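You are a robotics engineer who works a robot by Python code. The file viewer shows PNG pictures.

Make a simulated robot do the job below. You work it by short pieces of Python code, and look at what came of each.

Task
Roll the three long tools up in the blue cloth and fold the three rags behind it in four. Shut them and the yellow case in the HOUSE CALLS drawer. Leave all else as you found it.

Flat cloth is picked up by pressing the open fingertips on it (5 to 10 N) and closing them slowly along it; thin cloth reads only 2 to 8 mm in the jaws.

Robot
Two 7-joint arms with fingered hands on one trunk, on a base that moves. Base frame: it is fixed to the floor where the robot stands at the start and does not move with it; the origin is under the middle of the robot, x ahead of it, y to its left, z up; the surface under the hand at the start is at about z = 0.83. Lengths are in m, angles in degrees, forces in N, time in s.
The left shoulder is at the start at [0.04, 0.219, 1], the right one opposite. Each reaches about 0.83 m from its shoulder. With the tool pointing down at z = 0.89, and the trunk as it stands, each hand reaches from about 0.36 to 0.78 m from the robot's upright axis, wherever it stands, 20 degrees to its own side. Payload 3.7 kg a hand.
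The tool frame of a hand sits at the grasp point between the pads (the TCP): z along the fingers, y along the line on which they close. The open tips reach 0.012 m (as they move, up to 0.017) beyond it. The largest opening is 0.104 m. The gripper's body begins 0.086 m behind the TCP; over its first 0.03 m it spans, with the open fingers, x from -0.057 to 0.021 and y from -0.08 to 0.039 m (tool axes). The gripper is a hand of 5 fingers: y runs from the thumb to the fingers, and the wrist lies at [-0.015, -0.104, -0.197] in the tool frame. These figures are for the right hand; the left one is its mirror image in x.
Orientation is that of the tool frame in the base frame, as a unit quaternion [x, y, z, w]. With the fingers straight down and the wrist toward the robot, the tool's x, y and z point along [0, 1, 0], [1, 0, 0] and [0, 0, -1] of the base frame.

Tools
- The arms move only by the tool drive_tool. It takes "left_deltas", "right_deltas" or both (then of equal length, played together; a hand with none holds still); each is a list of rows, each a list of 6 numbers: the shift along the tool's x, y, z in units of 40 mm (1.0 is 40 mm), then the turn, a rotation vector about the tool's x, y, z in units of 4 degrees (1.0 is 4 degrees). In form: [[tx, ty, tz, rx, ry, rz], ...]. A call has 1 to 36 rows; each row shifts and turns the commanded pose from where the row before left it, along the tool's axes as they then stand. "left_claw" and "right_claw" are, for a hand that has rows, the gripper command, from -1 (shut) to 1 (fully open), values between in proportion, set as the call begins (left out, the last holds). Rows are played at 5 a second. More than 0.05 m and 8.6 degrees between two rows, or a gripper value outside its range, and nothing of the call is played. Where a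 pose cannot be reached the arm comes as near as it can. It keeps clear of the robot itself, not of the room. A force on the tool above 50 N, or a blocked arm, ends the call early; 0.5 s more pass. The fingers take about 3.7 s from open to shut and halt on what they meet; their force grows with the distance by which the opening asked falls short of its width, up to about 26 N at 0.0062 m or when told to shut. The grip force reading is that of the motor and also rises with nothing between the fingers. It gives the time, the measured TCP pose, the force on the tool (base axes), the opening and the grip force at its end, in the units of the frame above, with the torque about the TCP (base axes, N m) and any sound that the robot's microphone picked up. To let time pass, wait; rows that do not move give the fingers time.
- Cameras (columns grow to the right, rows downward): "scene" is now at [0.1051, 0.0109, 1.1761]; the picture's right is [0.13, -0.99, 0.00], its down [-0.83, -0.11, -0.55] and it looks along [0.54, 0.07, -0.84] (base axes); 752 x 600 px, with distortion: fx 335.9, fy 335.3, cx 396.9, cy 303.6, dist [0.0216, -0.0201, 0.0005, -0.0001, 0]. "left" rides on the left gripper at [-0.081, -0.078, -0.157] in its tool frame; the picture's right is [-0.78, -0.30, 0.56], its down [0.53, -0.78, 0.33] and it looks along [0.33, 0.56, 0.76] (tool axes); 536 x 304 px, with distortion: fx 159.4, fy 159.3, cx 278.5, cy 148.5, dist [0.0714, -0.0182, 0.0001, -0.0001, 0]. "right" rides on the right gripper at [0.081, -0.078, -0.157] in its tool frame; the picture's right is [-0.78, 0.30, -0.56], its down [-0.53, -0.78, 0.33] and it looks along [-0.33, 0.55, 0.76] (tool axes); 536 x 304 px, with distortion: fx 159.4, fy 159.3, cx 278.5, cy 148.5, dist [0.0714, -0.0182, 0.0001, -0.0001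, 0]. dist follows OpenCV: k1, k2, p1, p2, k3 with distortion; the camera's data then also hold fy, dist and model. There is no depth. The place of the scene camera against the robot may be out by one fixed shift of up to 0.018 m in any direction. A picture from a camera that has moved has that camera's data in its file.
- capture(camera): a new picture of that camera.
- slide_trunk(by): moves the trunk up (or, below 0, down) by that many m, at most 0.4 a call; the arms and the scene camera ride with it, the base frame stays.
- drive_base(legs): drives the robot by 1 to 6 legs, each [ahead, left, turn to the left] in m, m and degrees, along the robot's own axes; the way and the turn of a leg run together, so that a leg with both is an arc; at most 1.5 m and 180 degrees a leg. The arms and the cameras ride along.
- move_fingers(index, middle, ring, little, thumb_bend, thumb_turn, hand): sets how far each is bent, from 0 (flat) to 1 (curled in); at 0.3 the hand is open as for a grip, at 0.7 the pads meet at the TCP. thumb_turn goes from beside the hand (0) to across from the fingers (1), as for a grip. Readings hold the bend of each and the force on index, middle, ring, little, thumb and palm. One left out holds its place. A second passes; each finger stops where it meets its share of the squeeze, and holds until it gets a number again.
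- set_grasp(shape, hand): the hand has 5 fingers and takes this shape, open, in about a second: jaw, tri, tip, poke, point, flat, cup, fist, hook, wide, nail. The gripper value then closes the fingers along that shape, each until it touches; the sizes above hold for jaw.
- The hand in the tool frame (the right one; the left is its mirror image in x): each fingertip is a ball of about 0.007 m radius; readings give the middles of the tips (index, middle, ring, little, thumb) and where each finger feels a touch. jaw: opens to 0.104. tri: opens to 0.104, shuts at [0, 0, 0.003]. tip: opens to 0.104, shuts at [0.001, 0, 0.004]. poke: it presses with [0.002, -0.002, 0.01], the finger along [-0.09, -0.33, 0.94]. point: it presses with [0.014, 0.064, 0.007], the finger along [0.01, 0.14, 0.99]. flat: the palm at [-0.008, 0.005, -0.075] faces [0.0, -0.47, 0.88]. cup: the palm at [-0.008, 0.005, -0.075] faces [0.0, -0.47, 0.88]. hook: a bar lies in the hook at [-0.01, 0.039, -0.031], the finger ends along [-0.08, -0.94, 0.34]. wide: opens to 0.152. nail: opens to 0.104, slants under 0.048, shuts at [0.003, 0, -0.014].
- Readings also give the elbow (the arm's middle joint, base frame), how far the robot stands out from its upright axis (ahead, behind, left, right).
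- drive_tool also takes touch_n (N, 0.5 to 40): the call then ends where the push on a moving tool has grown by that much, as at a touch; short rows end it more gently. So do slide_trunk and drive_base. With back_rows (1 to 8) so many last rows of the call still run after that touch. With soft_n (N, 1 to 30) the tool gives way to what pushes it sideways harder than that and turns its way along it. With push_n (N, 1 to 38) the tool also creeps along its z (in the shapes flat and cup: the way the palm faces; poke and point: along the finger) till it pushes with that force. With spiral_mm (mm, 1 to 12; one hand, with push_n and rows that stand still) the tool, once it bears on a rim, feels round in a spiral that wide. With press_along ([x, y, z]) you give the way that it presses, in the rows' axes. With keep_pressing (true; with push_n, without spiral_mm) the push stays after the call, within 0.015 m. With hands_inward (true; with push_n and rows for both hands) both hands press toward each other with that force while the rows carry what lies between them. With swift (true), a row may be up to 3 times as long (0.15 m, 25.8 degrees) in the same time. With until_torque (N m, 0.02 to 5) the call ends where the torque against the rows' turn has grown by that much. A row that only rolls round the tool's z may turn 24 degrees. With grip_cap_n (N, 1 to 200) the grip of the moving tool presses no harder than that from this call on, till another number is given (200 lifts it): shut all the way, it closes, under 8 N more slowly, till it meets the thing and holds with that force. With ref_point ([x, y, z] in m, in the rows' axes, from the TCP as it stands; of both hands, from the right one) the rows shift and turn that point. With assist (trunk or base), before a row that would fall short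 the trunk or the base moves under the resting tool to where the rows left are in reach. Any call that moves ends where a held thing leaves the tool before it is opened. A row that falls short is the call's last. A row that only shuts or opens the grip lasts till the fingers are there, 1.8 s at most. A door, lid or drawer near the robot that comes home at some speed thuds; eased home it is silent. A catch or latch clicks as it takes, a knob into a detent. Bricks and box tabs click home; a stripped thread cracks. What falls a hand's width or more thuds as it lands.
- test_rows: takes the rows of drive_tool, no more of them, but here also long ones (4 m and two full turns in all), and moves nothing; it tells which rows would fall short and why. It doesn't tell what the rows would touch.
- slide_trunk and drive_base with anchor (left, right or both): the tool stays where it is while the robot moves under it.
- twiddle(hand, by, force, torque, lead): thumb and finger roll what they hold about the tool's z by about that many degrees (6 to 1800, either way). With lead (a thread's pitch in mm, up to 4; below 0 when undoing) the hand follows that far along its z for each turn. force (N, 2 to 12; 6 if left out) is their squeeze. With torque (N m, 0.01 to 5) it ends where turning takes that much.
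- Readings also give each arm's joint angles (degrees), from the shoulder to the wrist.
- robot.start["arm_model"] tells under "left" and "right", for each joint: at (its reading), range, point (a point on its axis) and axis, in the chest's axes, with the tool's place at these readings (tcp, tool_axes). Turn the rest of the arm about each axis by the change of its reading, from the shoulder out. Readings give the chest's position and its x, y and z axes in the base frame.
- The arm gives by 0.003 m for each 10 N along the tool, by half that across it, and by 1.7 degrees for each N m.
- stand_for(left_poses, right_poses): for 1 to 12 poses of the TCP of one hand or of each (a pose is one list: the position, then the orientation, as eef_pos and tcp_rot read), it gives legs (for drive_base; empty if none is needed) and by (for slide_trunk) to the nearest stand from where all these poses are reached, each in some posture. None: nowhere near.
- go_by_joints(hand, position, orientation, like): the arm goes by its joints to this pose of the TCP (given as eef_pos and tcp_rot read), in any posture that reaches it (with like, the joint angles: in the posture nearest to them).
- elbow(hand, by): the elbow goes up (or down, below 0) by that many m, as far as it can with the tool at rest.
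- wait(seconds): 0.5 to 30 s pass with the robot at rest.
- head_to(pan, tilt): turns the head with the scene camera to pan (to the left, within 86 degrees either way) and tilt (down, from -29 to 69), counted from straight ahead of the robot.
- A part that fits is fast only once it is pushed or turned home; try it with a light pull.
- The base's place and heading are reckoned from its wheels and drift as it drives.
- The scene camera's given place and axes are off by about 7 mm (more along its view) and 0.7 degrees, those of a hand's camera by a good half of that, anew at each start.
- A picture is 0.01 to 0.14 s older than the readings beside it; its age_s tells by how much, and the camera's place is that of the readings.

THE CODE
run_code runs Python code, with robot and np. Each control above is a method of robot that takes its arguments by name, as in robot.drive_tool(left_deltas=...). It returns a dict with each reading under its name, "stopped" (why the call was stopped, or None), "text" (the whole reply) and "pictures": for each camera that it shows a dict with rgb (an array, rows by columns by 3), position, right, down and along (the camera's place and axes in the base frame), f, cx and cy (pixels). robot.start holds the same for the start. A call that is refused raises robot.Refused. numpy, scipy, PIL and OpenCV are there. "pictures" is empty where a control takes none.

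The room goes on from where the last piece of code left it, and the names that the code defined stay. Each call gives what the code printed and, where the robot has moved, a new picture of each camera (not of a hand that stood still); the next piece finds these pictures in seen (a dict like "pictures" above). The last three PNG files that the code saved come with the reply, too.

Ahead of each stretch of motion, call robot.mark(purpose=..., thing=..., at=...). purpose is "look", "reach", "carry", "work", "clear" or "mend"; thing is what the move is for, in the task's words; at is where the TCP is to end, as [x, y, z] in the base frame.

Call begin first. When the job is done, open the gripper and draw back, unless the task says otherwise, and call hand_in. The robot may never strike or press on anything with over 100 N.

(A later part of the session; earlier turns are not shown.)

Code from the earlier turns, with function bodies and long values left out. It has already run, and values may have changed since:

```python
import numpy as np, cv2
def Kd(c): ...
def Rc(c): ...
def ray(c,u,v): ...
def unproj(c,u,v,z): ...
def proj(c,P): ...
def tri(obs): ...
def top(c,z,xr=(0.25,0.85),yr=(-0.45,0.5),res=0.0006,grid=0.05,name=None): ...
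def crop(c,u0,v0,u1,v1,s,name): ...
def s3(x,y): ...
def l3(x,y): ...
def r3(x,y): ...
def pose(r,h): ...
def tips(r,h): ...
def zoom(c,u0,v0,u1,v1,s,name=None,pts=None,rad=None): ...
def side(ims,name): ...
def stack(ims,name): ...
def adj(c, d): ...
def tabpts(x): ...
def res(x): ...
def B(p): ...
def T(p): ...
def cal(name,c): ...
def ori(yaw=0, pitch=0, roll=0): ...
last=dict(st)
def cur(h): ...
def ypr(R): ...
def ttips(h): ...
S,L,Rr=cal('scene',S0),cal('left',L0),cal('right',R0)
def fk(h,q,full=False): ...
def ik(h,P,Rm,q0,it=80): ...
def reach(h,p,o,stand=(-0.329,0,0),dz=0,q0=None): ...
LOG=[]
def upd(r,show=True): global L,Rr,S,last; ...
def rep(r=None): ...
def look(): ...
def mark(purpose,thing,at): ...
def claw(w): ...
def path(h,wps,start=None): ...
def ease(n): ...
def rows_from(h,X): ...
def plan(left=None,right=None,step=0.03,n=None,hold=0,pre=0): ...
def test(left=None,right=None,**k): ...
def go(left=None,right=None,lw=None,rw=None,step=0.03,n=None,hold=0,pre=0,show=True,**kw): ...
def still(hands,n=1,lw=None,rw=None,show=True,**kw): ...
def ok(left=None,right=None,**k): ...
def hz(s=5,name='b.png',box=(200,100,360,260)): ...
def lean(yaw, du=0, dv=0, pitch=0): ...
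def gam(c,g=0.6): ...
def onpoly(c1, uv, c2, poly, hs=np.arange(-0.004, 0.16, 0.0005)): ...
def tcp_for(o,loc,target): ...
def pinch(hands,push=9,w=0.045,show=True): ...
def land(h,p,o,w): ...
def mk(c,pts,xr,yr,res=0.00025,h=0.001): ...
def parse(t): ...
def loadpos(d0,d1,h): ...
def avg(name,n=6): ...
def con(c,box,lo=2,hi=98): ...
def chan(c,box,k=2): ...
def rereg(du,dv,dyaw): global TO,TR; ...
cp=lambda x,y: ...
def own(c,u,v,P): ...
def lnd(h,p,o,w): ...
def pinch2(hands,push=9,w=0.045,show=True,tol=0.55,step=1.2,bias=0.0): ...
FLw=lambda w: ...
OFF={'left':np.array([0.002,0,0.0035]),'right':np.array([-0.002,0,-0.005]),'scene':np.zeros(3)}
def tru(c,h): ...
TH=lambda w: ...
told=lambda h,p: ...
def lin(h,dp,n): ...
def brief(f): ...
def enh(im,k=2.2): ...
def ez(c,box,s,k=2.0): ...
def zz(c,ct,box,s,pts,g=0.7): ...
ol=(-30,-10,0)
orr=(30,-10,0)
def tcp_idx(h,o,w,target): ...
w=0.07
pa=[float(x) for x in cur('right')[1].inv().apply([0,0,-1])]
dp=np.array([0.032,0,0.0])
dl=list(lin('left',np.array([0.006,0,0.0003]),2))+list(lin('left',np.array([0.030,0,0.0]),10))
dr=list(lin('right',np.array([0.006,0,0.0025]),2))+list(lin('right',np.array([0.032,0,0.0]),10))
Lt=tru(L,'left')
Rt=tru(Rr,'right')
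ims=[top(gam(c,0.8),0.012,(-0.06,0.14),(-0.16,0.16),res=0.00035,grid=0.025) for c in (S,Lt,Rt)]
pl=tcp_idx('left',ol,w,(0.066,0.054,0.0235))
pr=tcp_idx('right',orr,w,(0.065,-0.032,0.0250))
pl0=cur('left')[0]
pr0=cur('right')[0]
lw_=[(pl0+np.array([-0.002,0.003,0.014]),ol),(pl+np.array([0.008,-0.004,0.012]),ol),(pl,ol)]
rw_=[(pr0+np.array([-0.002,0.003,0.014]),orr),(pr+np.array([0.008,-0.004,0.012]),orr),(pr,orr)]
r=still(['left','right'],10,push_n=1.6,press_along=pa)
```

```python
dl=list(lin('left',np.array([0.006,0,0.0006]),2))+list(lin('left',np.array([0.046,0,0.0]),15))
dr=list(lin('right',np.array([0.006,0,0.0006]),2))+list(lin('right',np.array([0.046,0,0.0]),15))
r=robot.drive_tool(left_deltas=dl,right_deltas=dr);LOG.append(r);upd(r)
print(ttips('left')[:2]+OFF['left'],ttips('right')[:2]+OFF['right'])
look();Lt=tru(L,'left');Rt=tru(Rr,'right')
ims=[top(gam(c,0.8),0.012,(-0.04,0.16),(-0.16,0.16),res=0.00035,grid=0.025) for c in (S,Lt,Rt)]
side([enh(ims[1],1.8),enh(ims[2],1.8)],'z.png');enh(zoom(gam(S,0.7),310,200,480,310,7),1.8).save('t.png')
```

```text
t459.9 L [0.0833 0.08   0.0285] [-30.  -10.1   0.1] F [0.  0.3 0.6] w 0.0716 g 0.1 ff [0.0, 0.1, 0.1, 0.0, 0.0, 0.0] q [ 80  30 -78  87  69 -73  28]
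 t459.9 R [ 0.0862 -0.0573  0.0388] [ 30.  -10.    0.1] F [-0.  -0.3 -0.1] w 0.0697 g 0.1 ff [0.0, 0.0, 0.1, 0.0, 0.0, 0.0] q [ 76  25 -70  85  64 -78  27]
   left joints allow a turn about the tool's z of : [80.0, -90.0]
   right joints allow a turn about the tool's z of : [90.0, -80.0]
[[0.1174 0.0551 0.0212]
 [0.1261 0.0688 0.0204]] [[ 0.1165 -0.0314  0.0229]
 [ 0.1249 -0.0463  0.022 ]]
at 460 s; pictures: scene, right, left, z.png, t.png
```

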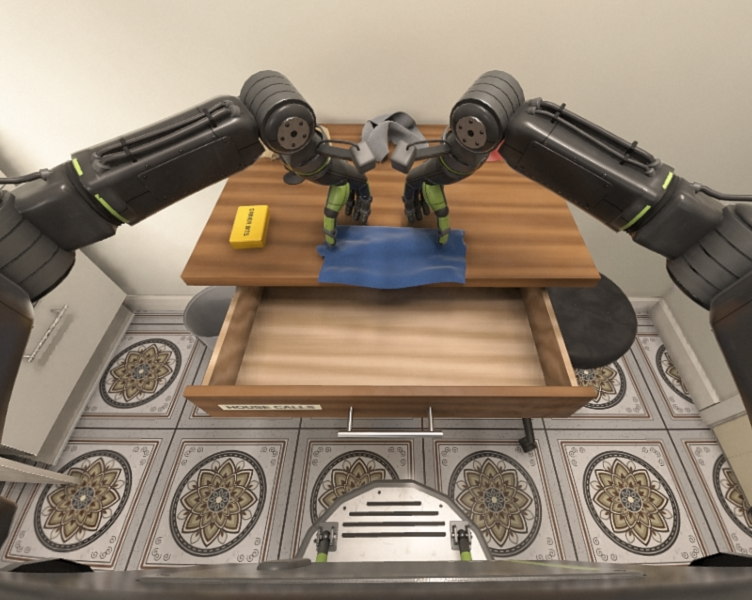

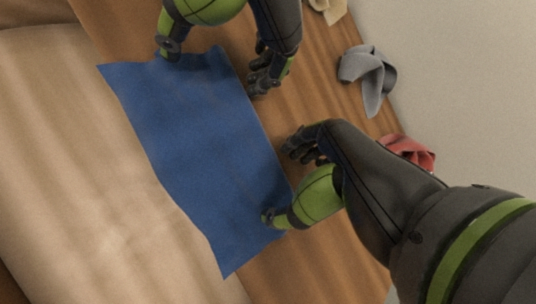

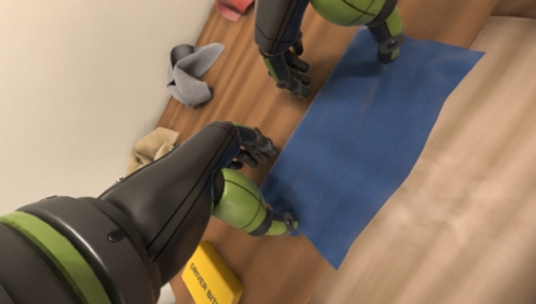

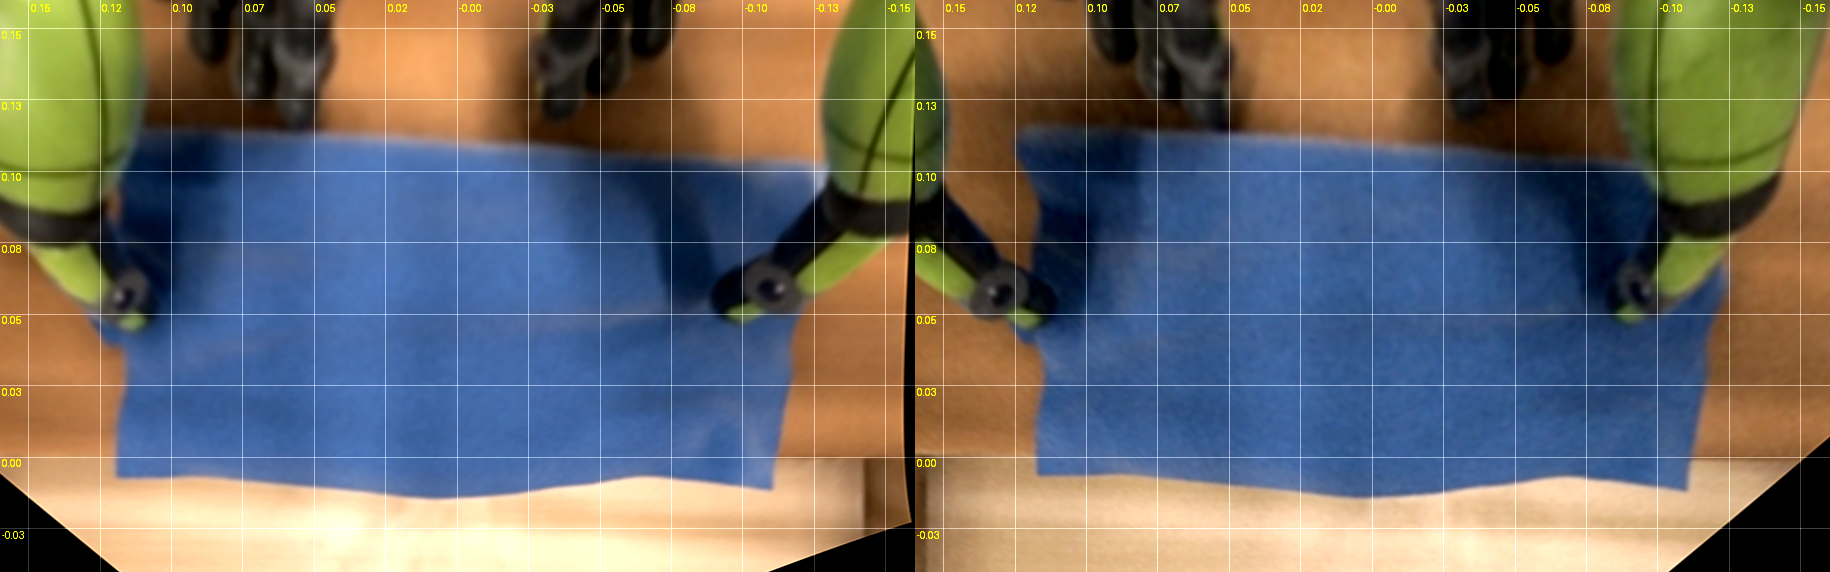

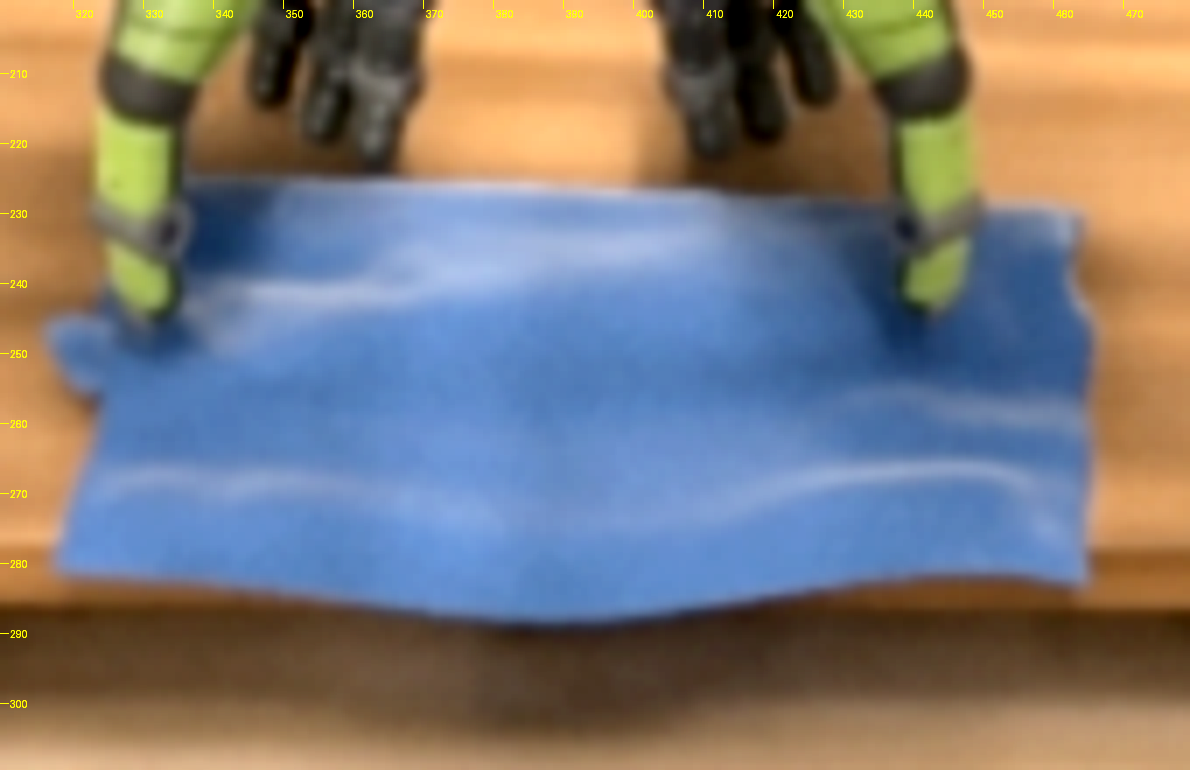

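```python
ol=(-8,46,0);orr=(8,46,0);w=0.06
pl=tcp_idx('left',ol,w,(0.034,0.096,0.013));pr=tcp_idx('right',orr,w,(0.032,-0.088,0.013))
print(pl,pr,lnd('left',pl+OFF['left'],ol,w),lnd('right',pr+OFF['right'],orr,w))
pl0=cur('left')[0];pr0=cur('right')[0]
lw_=[(pl0+np.array([-0.006,0.004,0.020]),(-27,-4,0)),((0.030,0.100,0.052),(-16,22,0)),(pl+np.array([-0.004,0,0.026]),(-9,42,0)),(pl,ol)]
rw_=[(pr0+np.array([-0.006,-0.006,0.020]),(27,-4,0)),((0.030,-0.088,0.060),(16,22,0)),(pr+np.array([-0.004,0,0.026]),(9,42,0)),(pr,orr)]
print(ok(lw_,rw_))
mark('reach','blue cloth',pr)
r=go(lw_,rw_,step=0.018,lw=w,rw=w)
print(ttips('left')+OFF['left'],ttips('right')+OFF['right'])
look();Lt=tru(L,'left');Rt=tru(Rr,'right')
side([enh(zoom(gam(L,0.7),235,10,535,235,3),1.3),enh(zoom(gam(Rr,0.7),25,10,325,235,3),1.3)],'z.png')
```

```text
[ 0.0046  0.1061 -0.0143] [ 0.0066 -0.0981 -0.0058] [[ 0.034   0.096   0.013 ]
 [ 0.0364  0.1134  0.013 ]
 [ 0.0363  0.1302  0.0161]
 [-0.0171  0.1094 -0.0399]] [[ 0.032  -0.088   0.013 ]
 [ 0.0344 -0.1054  0.013 ]
 [ 0.0343 -0.1222  0.0161]
 [-0.0191 -0.1014 -0.0399]]
True
 t463.9 L [ 0.004   0.1057 -0.0143] [-8.1 46.1 -0.1] F [0.3 0.7 0.2] w 0.0602 g 0.0 ff [0.1, 0.1, 0.0, 0.0, 0.1, 0.1] q [ 42  46 -84 126 -38 -71  93]
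 t463.9 R [ 0.0062 -0.0978 -0.0064] [ 7.8 46.  -0.2] F [-0.2  0.3  0.7] w 0.0591 g 0.1 ff [0.1, 0.0, 0.0, 0.0, 0.1, 0.0] q [ 38  44 -78 126 -37 -71  87]
   left joints allow a turn about the tool's z of : [110.0, -110.0]
   right joints allow a turn about the tool's z of : [110.0, -110.0]
[[ 0.0341  0.0952  0.0135]
 [ 0.0359  0.1121  0.0136]
 [ 0.0367  0.1301  0.0163]
 [ 0.031   0.1441  0.0266]
 [-0.0177  0.1093 -0.0403]] [[ 0.0323 -0.0882  0.0113]
 [ 0.0336 -0.1046  0.0122]
 [ 0.033  -0.1203  0.0165]
 [ 0.0268 -0.1367  0.0227]
 [-0.0199 -0.101  -0.0406]]
at 464 s; pictures: scene, right, left, z.png
```

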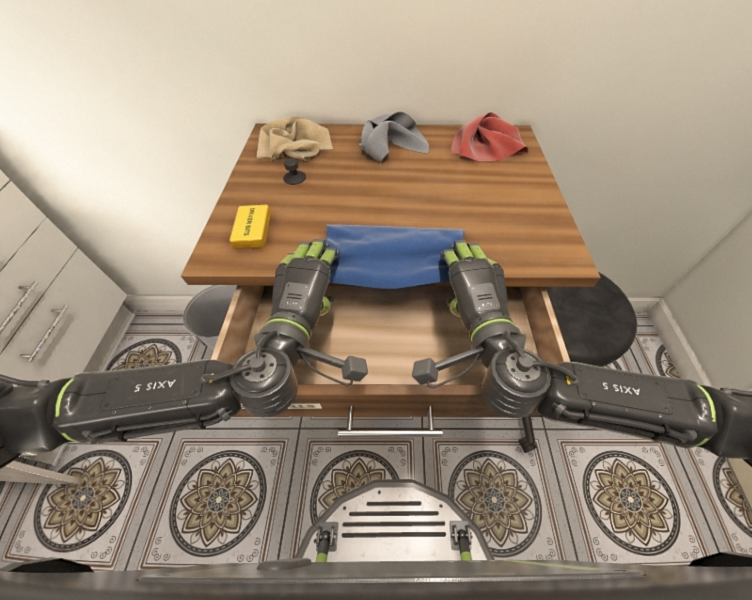

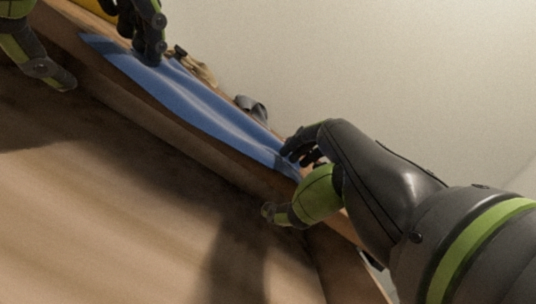

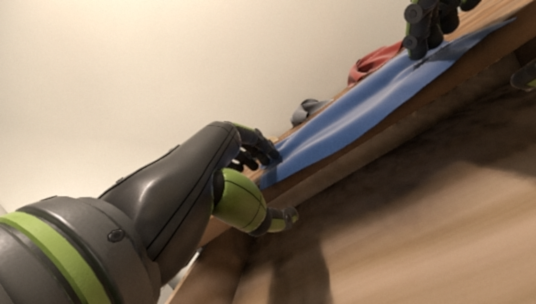

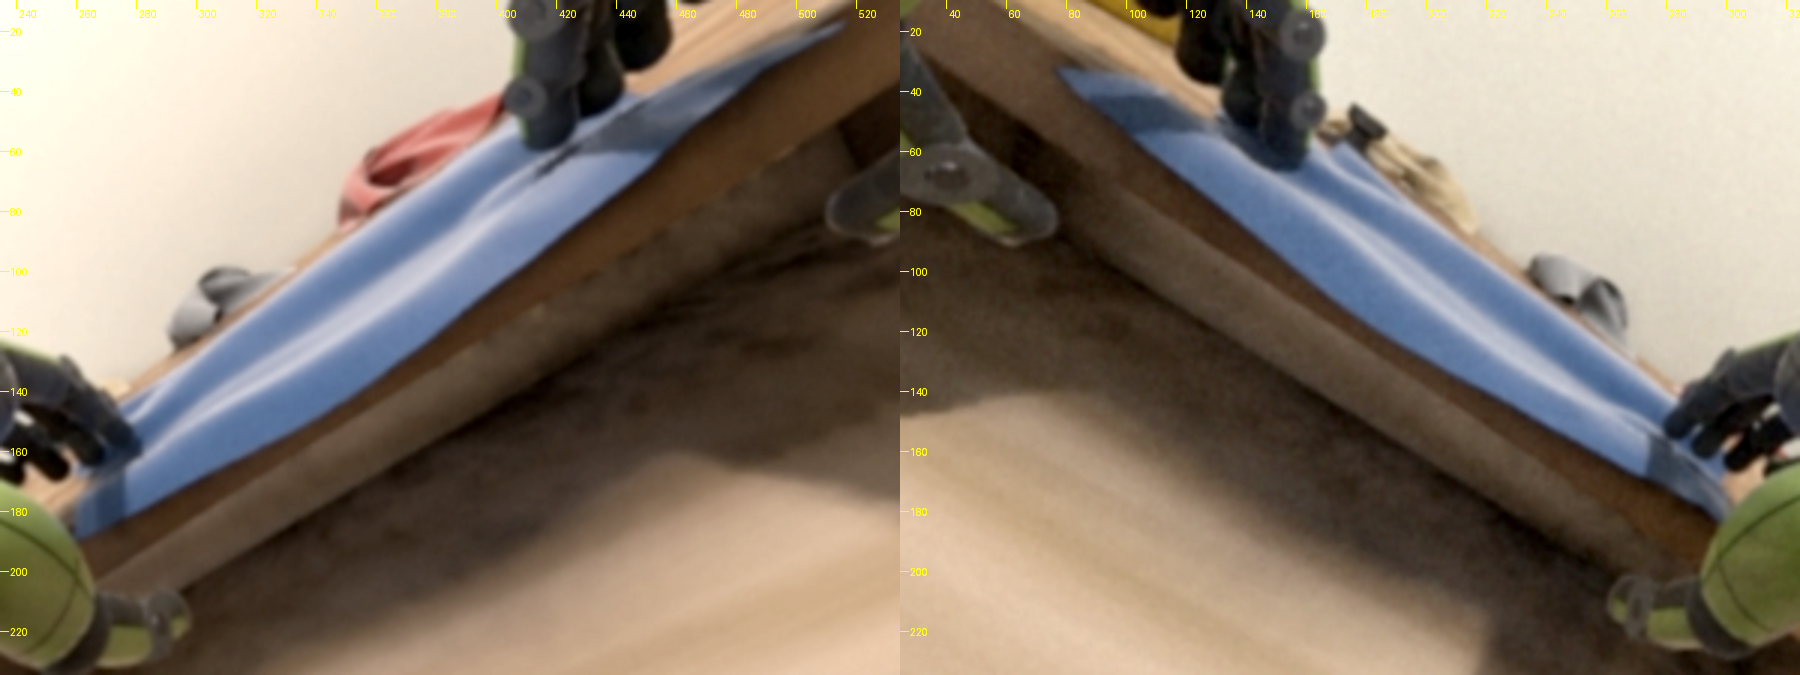

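```python
pa=[float(x) for x in cur('right')[1].inv().apply([0,0,-1])]
r=robot.drive_tool(left_deltas=lin('left',np.array([0,0,-0.004]),2),right_deltas=lin('right',np.array([0,0,-0.0025]),2));LOG.append(r);upd(r,False)
r=still(['left','right'],4,push_n=1.8,press_along=pa)
dp=np.array([-0.008,0,0.0003]);up=np.array([0,0,0.016])
r=robot.drive_tool(left_deltas=list(lin('left',dp,3))+list(lin('left',up,3)),right_deltas=list(lin('right',dp,3))+list(lin('right',up,3)));LOG.append(r);upd(r)
print(ttips('left')+OFF['left'],ttips('right')+OFF['right'])
look();Lt=tru(L,'left');Rt=tru(Rr,'right')
side([enh(zoom(gam(L,0.7),235,10,535,235,3),1.3),enh(zoom(gam(Rr,0.7),25,10,325,235,3),1.3)],'z.png')
```

```text
t465.9 L [ 0.0052  0.1065 -0.0202] [-8.1 46.1 -0.1] F [0.2 0.3 0.6] w 0.0602 g 0.1 ff [0.0, 0.0, 0.0, 0.1, 0.0, 0.0] q [ 41  46 -84 125 -39 -70  93]
 t465.9 R [ 0.0065 -0.0979 -0.0099] [ 7.8 46.  -0.2] F [-0.3  0.2  0.6] w 0.0591 g 0.1 ff [0.1, 0.0, 0.0, 0.1, 0.1, 0.1] q [ 38  44 -78 126 -37 -70  87]
   left_mean force : [0.19, 0.39, 0.36]
   right_mean force : [-0.29, 0.27, 0.68]
   left joints allow a turn about the tool's z of : [110.0, -110.0]
   right joints allow a turn about the tool's z of : [110.0, -110.0]
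 t467.5 L [-0.0038  0.1061 -0.0037] [-8.1 46.1 -0.1] F [-0.1  0.4  0.1] w 0.0602 g 0.1 ff [0.1, 0.1, 0.0, 0.1, 0.1, 0.0] q [ 42  47 -83 129 -37 -72  91]
 t467.5 R [-0.0017 -0.0977  0.0055] [ 7.8 45.9 -0.2] F [-0.2 -0.1  0.3] w 0.0591 g 0.0 ff [0.0, 0.0, 0.0, 0.0, 0.0, 0.1] q [ 38  44 -77 129 -36 -72  85]
   left joints allow a turn about the tool's z of : [110.0, -110.0]
   right joints allow a turn about the tool's z of : [100.0, -110.0]
[[ 0.0263  0.0956  0.0241]
 [ 0.0281  0.1125  0.0242]
 [ 0.0289  0.1305  0.0269]
 [ 0.0232  0.1445  0.0372]
 [-0.0255  0.1097 -0.0297]] [[ 0.0245 -0.0881  0.0232]
 [ 0.0257 -0.1045  0.0241]
 [ 0.0251 -0.1203  0.0284]
 [ 0.019  -0.1366  0.0345]
 [-0.0279 -0.1009 -0.0286]]
at 468 s; pictures: scene, right, left, z.png
```

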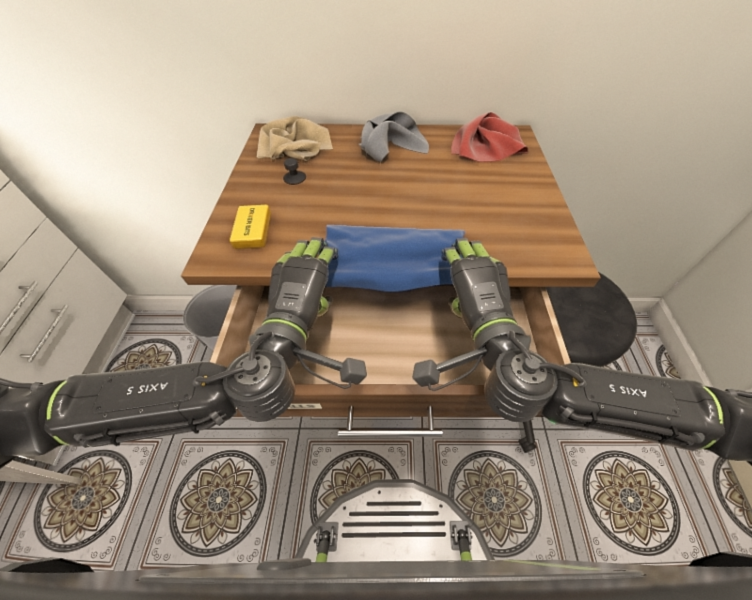

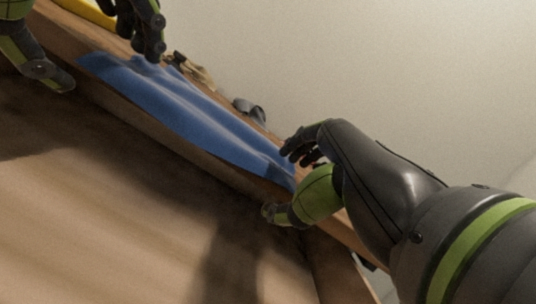

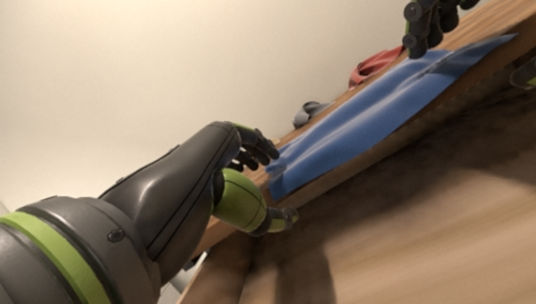

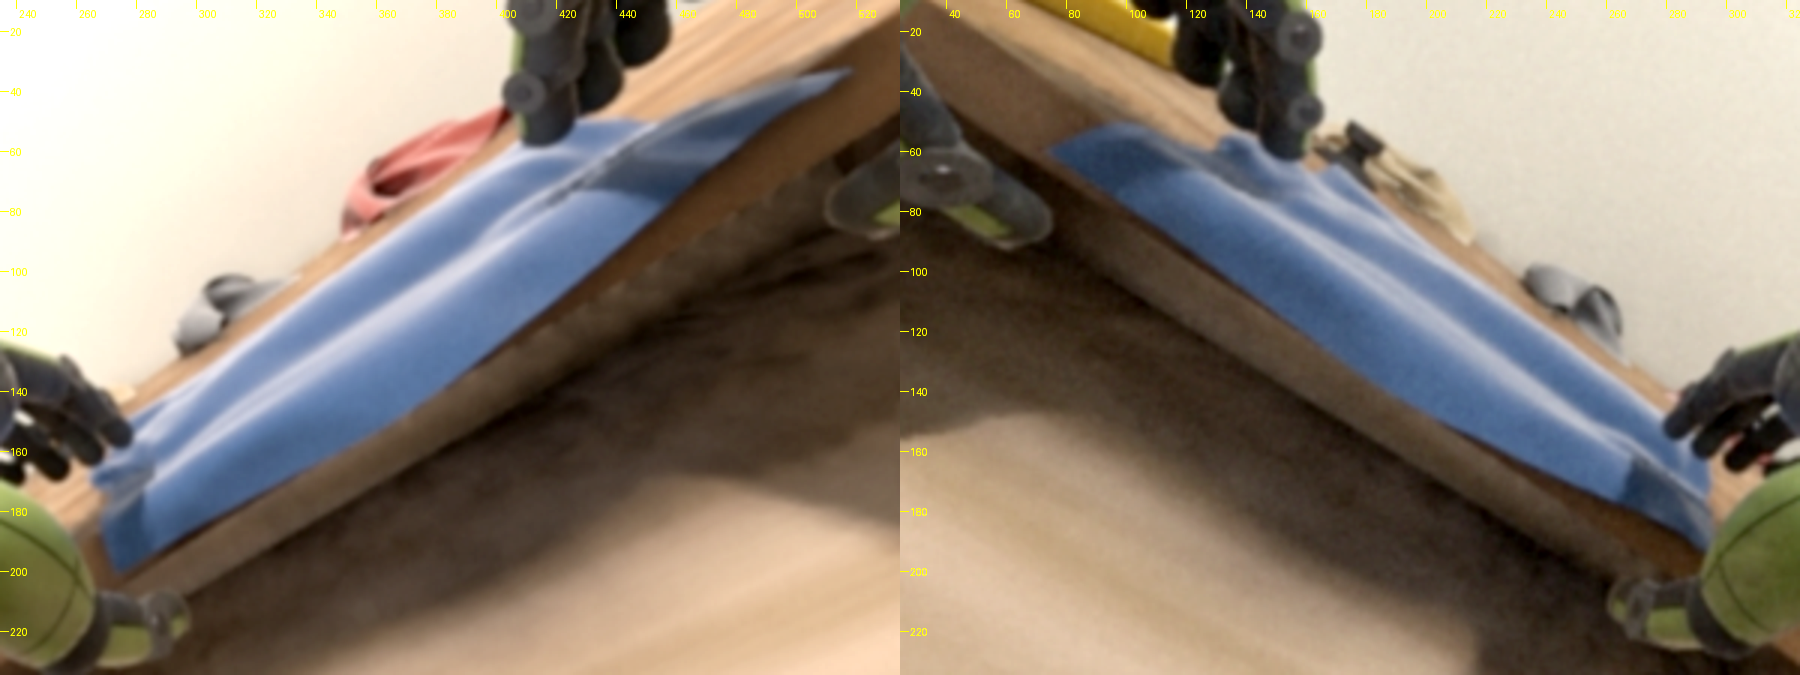

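```python
cL=tri([(Lt,273,200),(Rt,74,60)]);print(cL)
o_,d_=ray(Lt,519,33)
for v in (-0.105,-0.11,-0.115): print(o_+d_*(v-o_[1])/d_[1])
print(tri([(Lt,456,76),(Rt,263,177)]),tri([(Lt,283,194),(Rt,98,72)]))
```

```text
(array([ 0.0113,  0.1309, -0.0202]), [0.0014, 0.0014])
[-0.0348 -0.105   0.0052]
[-0.0301 -0.11    0.0036]
[-0.0254 -0.115   0.002 ]
(array([-0.0149, -0.0781, -0.0045]), [0.0011, 0.0011]) (array([ 0.0189,  0.1174, -0.0219]), [0.0031, 0.0031])
at 468 s; pictures: none, as the robot has not moved
```

```python
for c,px in ((Lt,(273,200)),(Rt,(74,60))):
    o_,d_=ray(c,*px);print(o_,[np.round(o_+d_*(v-o_[1])/d_[1],4) for v in (0.115,0.12)],[np.round(o_+d_*(u-o_[0])/d_[0],4) for u in (-0.015,)])
th=ttips('left')[4]+OFF['left'];print(proj(Rt,th),proj(Lt,th))
th=ttips('right')[4]+OFF['right'];print(proj(Lt,th),proj(Rt,th))
for px in [(330,284),(345,286),(388,291),(430,285),(445,286)]:
    o_,d_=ray(S,*px);print(px,[np.round(o_+d_*(h-o_[2])/d_[2],4) for h in (-0.003,-0.01)])
zoom(S,310,260,480,310,8,name='zs.png')
```

```text
[-0.1767  0.0464  0.0541] [array([-0.0248,  0.115 , -0.0072]), array([-0.0137,  0.12  , -0.0117])] [array([-0.015 ,  0.1194, -0.0111])]
[-0.1798 -0.0383  0.0525] [array([-0.0061,  0.115 , -0.0123]), array([-0.0005,  0.12  , -0.0144])] [array([-0.015 ,  0.1072, -0.009 ])]
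[[43.6294 77.0857]] [[289.6341 214.1297]]
[[520.7183  80.7806]] [[267.5231 210.064 ]]
(330, 284) [array([-0.0137,  0.102 , -0.003 ]), array([-0.0081,  0.1037, -0.01  ])]
(345, 286) [array([-0.0178,  0.077 , -0.003 ]), array([-0.0123,  0.0783, -0.01  ])]
(388, 291) [array([-0.028 ,  0.0062, -0.003 ]), array([-0.0226,  0.0063, -0.01  ])]
(430, 285) [array([-0.0152, -0.0632, -0.003 ]), array([-0.0096, -0.0642, -0.01  ])]
(445, 286) [array([-0.0172, -0.0878, -0.003 ]), array([-0.0117, -0.0892, -0.01  ])]
at 468 s; pictures: zs.png
```

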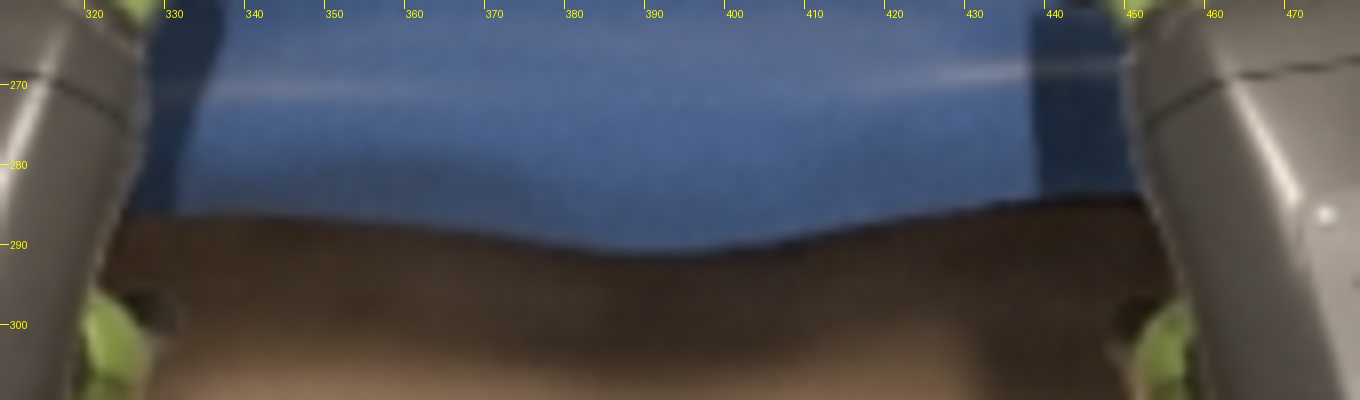

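```python
w=0.04
def tt(h,o,w,p): return told(h,tcp_for(o,TH(w),p))
lw_=[(tt('left',ol,w,p),ol) for p in [(-0.0125,0.110,-0.026),(-0.0105,0.110,-0.018),(-0.0105,0.110,-0.004),(-0.0075,0.110,0.004)]]
rw_=[(tt('right',orr,w,p),orr) for p in [(-0.015,-0.104,-0.025),(-0.014,-0.105,-0.017),(-0.014,-0.105,-0.007),(-0.0135,-0.105,0.000)]]
mark('reach','blue cloth',rw_[-1][0])
r=go(lw_[:1],rw_[:1],n=5,lw=w,rw=w,show=False)
r=go(lw_[1:],rw_[1:],n=8)
print(ttips('left')+OFF['left'],ttips('right')+OFF['right'])
look();Lt=tru(L,'left');Rt=tru(Rr,'right')
side([enh(zoom(gam(L,0.6),245,140,325,230,7),1.3),enh(zoom(gam(Rr,0.6),230,140,310,230,7),1.3)],'z.png')
side([enh(zoom(gam(Rr,0.6),30,20,140,100,7),1.3),enh(zoom(gam(L,0.6),426,10,536,90,7),1.3)],'z2.png')
```

```text
t471.0 L [0.0077 0.1073 0.0215] [-8.1 46.1 -0.1] F [ 0.1  0.3 -0.1] w 0.0402 g 0.2 ff [0.0, 0.0, 0.1, 0.1, 0.1, 0.0] q [ 46  47 -82 130 -32 -73  88]
 t471.0 R [ 0.0058 -0.1028  0.0267] [ 8.3 46.1 -0.1] F [-0.4  0.   0.4] w 0.0408 g 0.1 ff [0.0, 0.0, 0.0, 0.0, 0.1, 0.1] q [ 40  46 -75 131 -32 -72  83]
   left joints allow a turn about the tool's z of : [100.0, -100.0]
   right joints allow a turn about the tool's z of : [100.0, -100.0]
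[[ 0.0311  0.0978  0.042 ]
 [ 0.0331  0.1147  0.0417]
 [ 0.0326  0.1324  0.0453]
 [ 0.0274  0.1472  0.0553]
 [-0.0065  0.1103  0.0034]] [[ 0.0243 -0.0934  0.0381]
 [ 0.0269 -0.1107  0.0381]
 [ 0.0277 -0.1268  0.0414]
 [ 0.0221 -0.1433  0.0518]
 [-0.0133 -0.1051  0.0002]]
at 471 s; pictures: scene, right, left, z.png, z2.png
```

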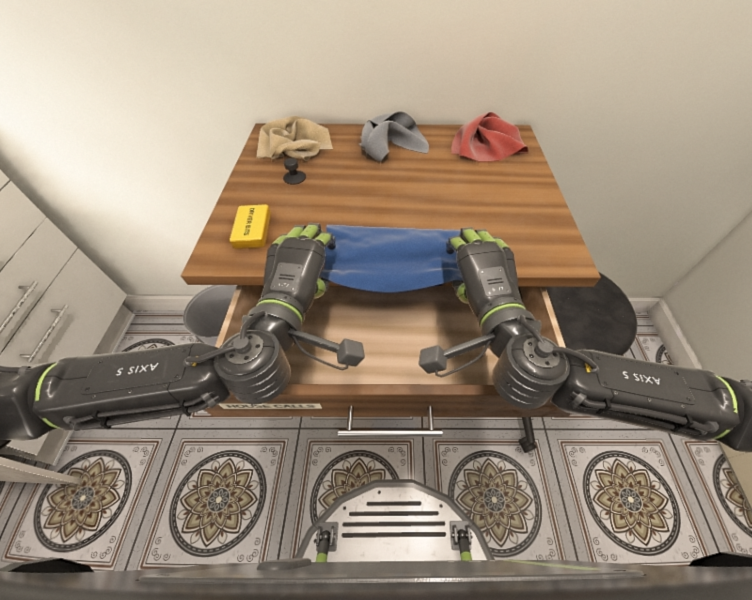

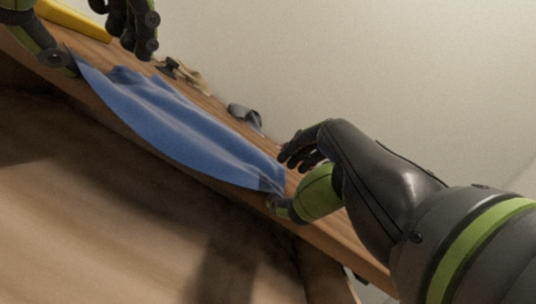

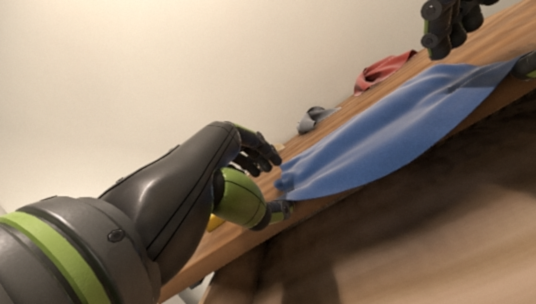

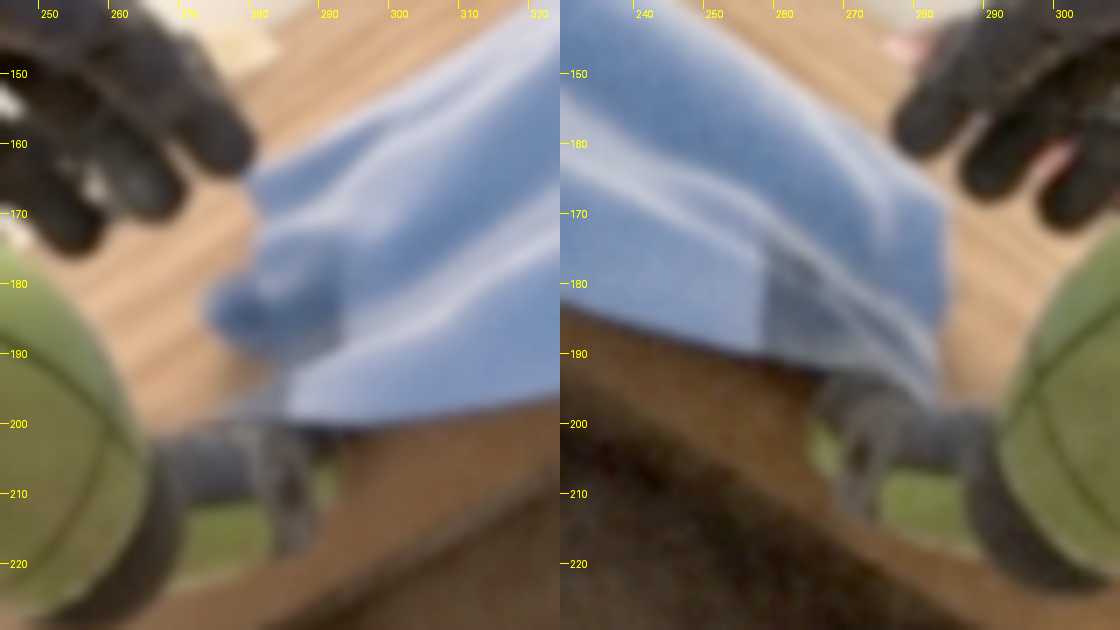

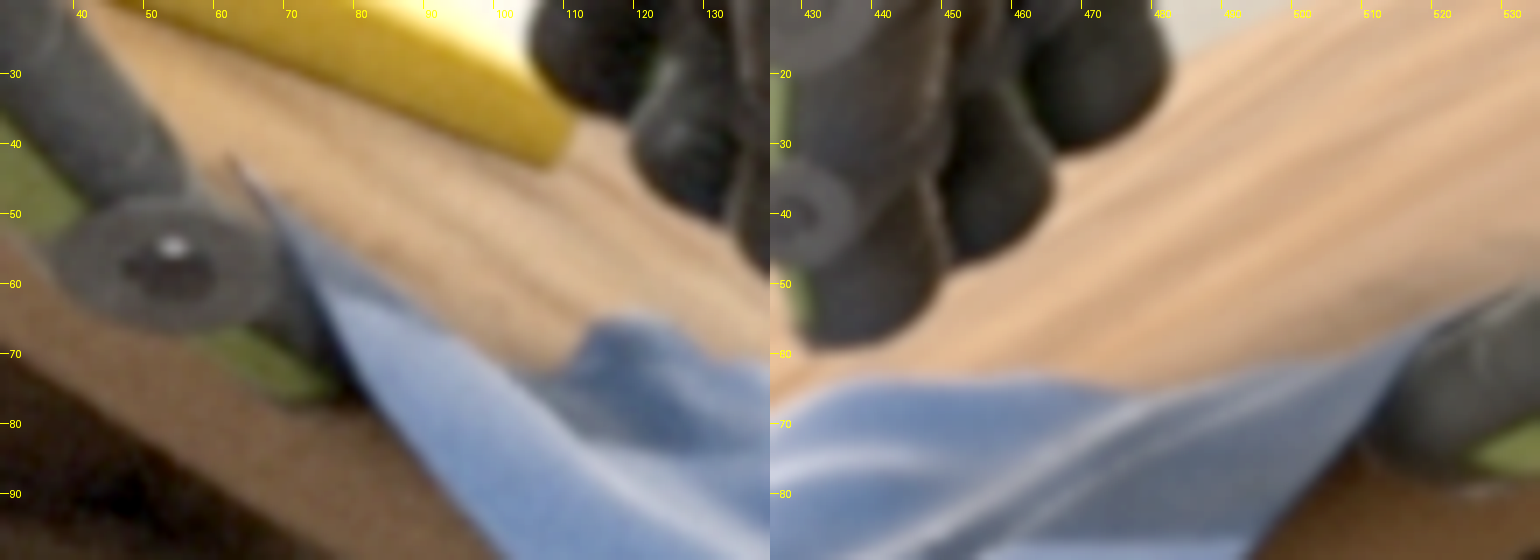

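```python
dl=-cur('left')[1].apply([0,1,0])*0.0145;dr=-cur('right')[1].apply([0,1,0])*0.0145
r=robot.drive_tool(left_deltas=list(lin('left',dl,7))+[[0]*6]*3,right_deltas=list(lin('right',dr,7))+[[0]*6]*3,left_claw=-1,right_claw=-1);LOG.append(r);upd(r)
lw_=[((0.004,0.110,0.036),(-8,42,0)),((0.040,0.113,0.078),(-9,30,0)),((0.090,0.114,0.100),(-10,16,0))]
rw_=[((0.002,-0.106,0.043),(8,42,0)),((0.038,-0.109,0.086),(9,30,0)),((0.086,-0.110,0.108),(10,16,0))]
print(ok(lw_,rw_))
mark('mend','blue cloth',rw_[-1][0])
r=go(lw_,rw_,step=0.016)
look();Lt=tru(L,'left');Rt=tru(Rr,'right')
zoom(S,290,170,510,290,5,name='zs.png')
side([enh(zoom(gam(L,0.7),235,10,465,265,4),1.3),enh(zoom(gam(Rr,0.7),95,10,325,265,4),1.3)],'z.png')
```

```text
t473.5 L [-0.0026  0.1088  0.0113] [-8.1 46.1 -0.1] F [0.1 0.4 0. ] w 0.0 g 25.8 ff [0.0, 0.0, 0.0, 0.1, 0.0, 0.1] q [ 43  48 -83 131 -35 -73  89]
 t473.5 R [-0.0049 -0.1042  0.0159] [ 8.3 46.2 -0. ] F [-0.4  0.1  1. ] w 0.0 g 26.3 ff [0.0, 0.1, 0.0, 0.0, 0.0, 0.0] q [ 39  46 -77 131 -35 -72  85]
   left_mean force : [0.25, 0.34, 0.06]
   right_mean force : [-0.09, 0.22, 0.63]
   left joints allow a turn about the tool's z of : [100.0, -100.0]
   right joints allow a turn about the tool's z of : [100.0, -110.0]
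True
 t476.4 L [0.0894 0.1115 0.101 ] [-9.7 15.8 -0.1] F [ 0.2 -4.9  0. ] w 0.0 g 25.6 ff [0.0, 0.1, 0.1, 0.1, 0.1, 0.1] q [ 74  40 -68 112  38 -76  59]
 t476.4 R [ 0.0855 -0.1067  0.1092] [10.5 16.1  0. ] F [-0.1  4.9  0.4] w 0.0 g 26.1 ff [0.1, 0.0, 0.2, 0.0, 0.0, 0.0] q [ 70  38 -62 113  37 -79  55]
   left joints allow a turn about the tool's z of : [200.0, -120.0]
   right joints allow a turn about the tool's z of : [120.0, -210.0]
at 476 s; pictures: scene, right, left, zs.png, z.png
```

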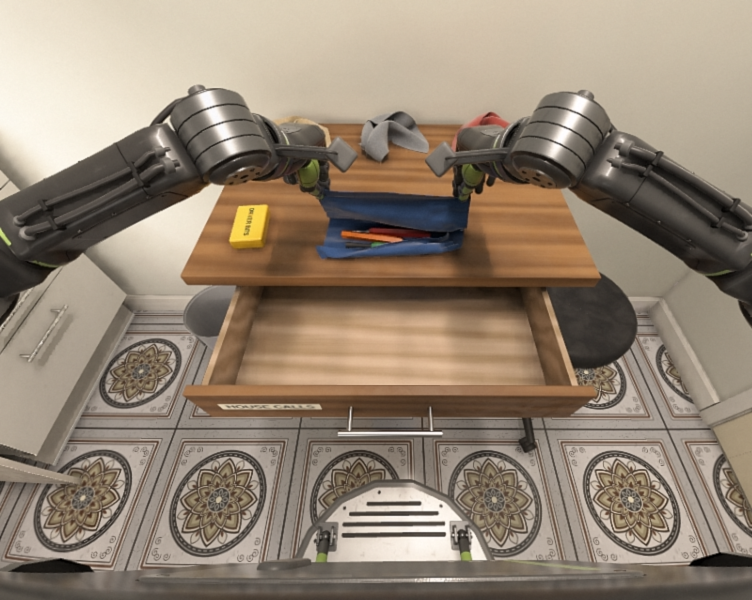

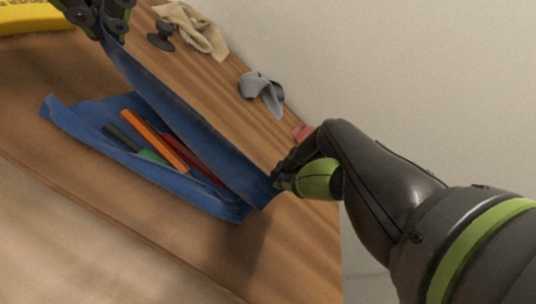

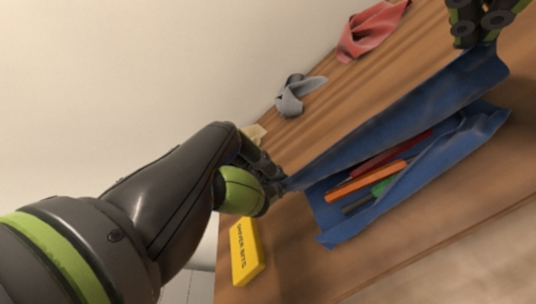

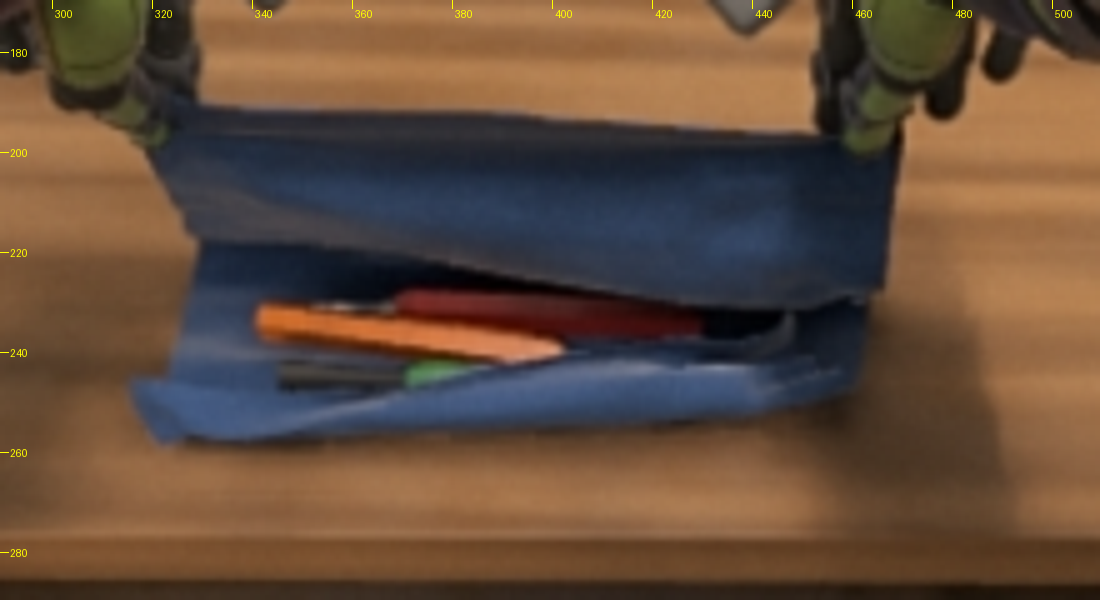

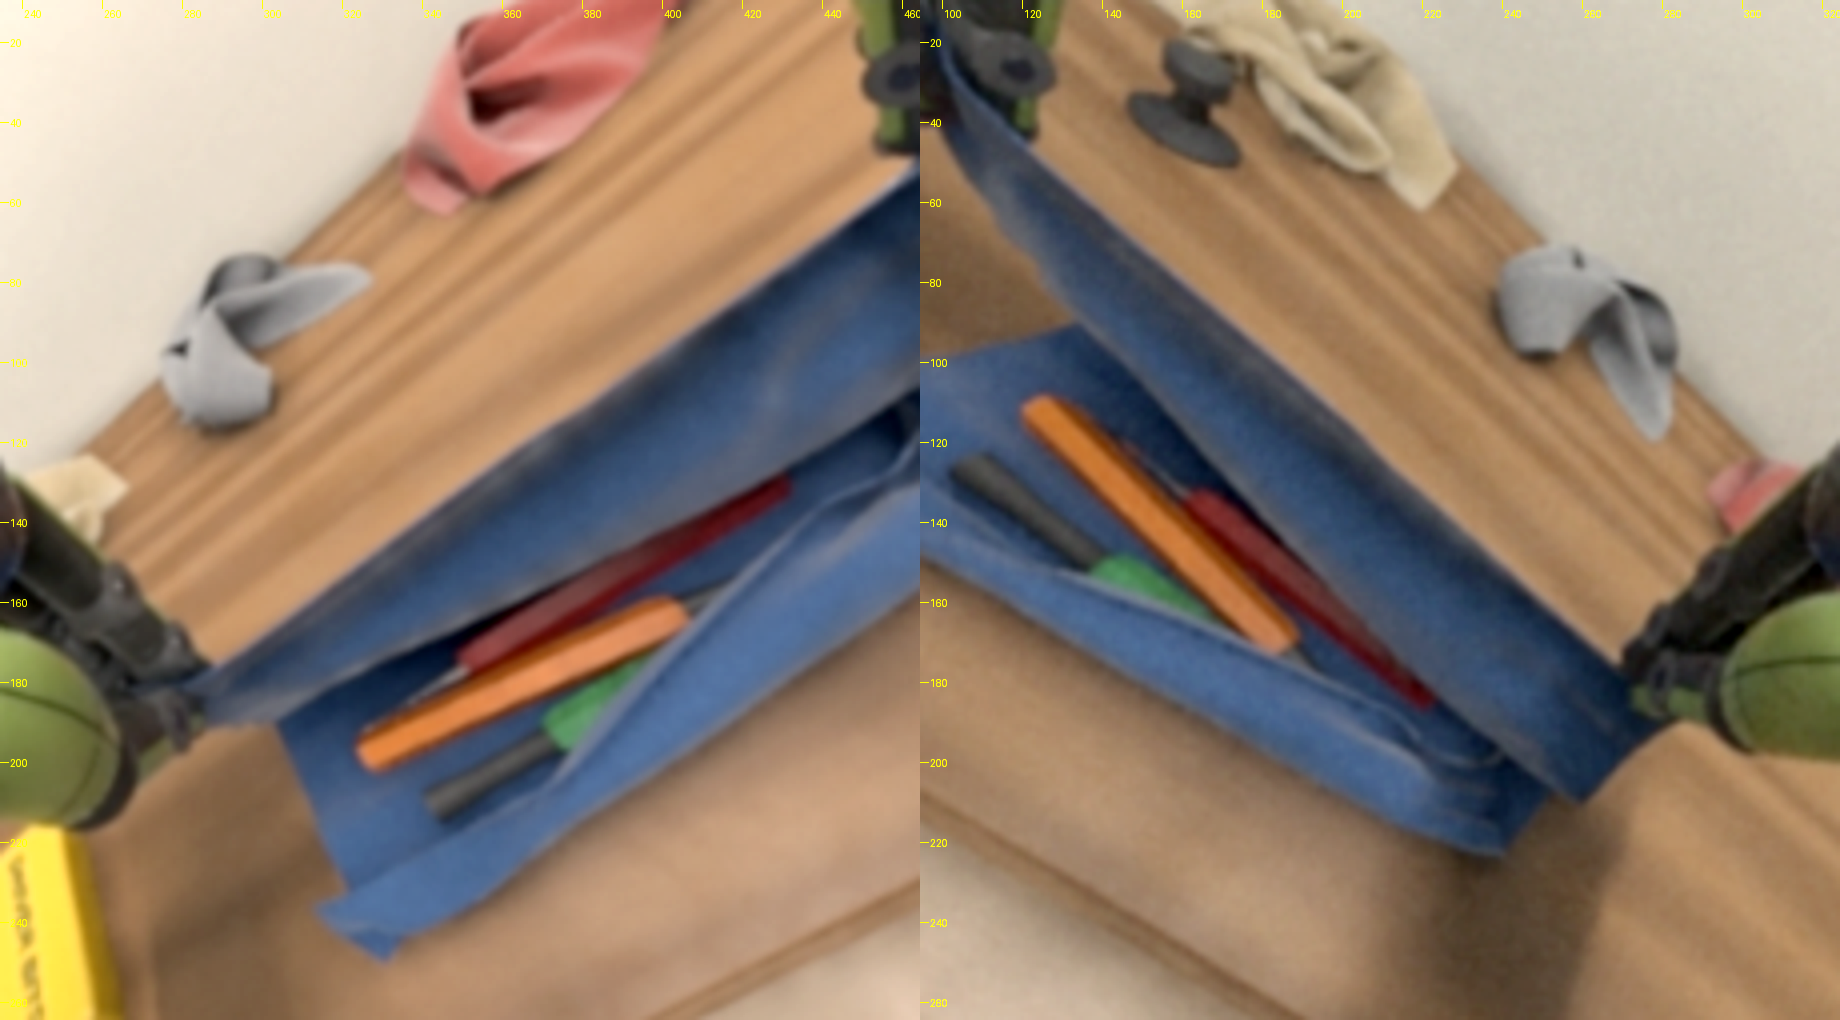

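```python
look()
from PIL import Image
Image.fromarray(S['rgb']).save('s.png')
Image.fromarray(np.hstack([L['rgb'],Rr['rgb']])).resize((1608,456)).save('lr.png')
print(cur('left')[0],cur('right')[0])
```

```text
[0.0894 0.1115 0.101 ] [ 0.0855 -0.1067  0.1092]
at 476 s; pictures: s.png, lr.png
```

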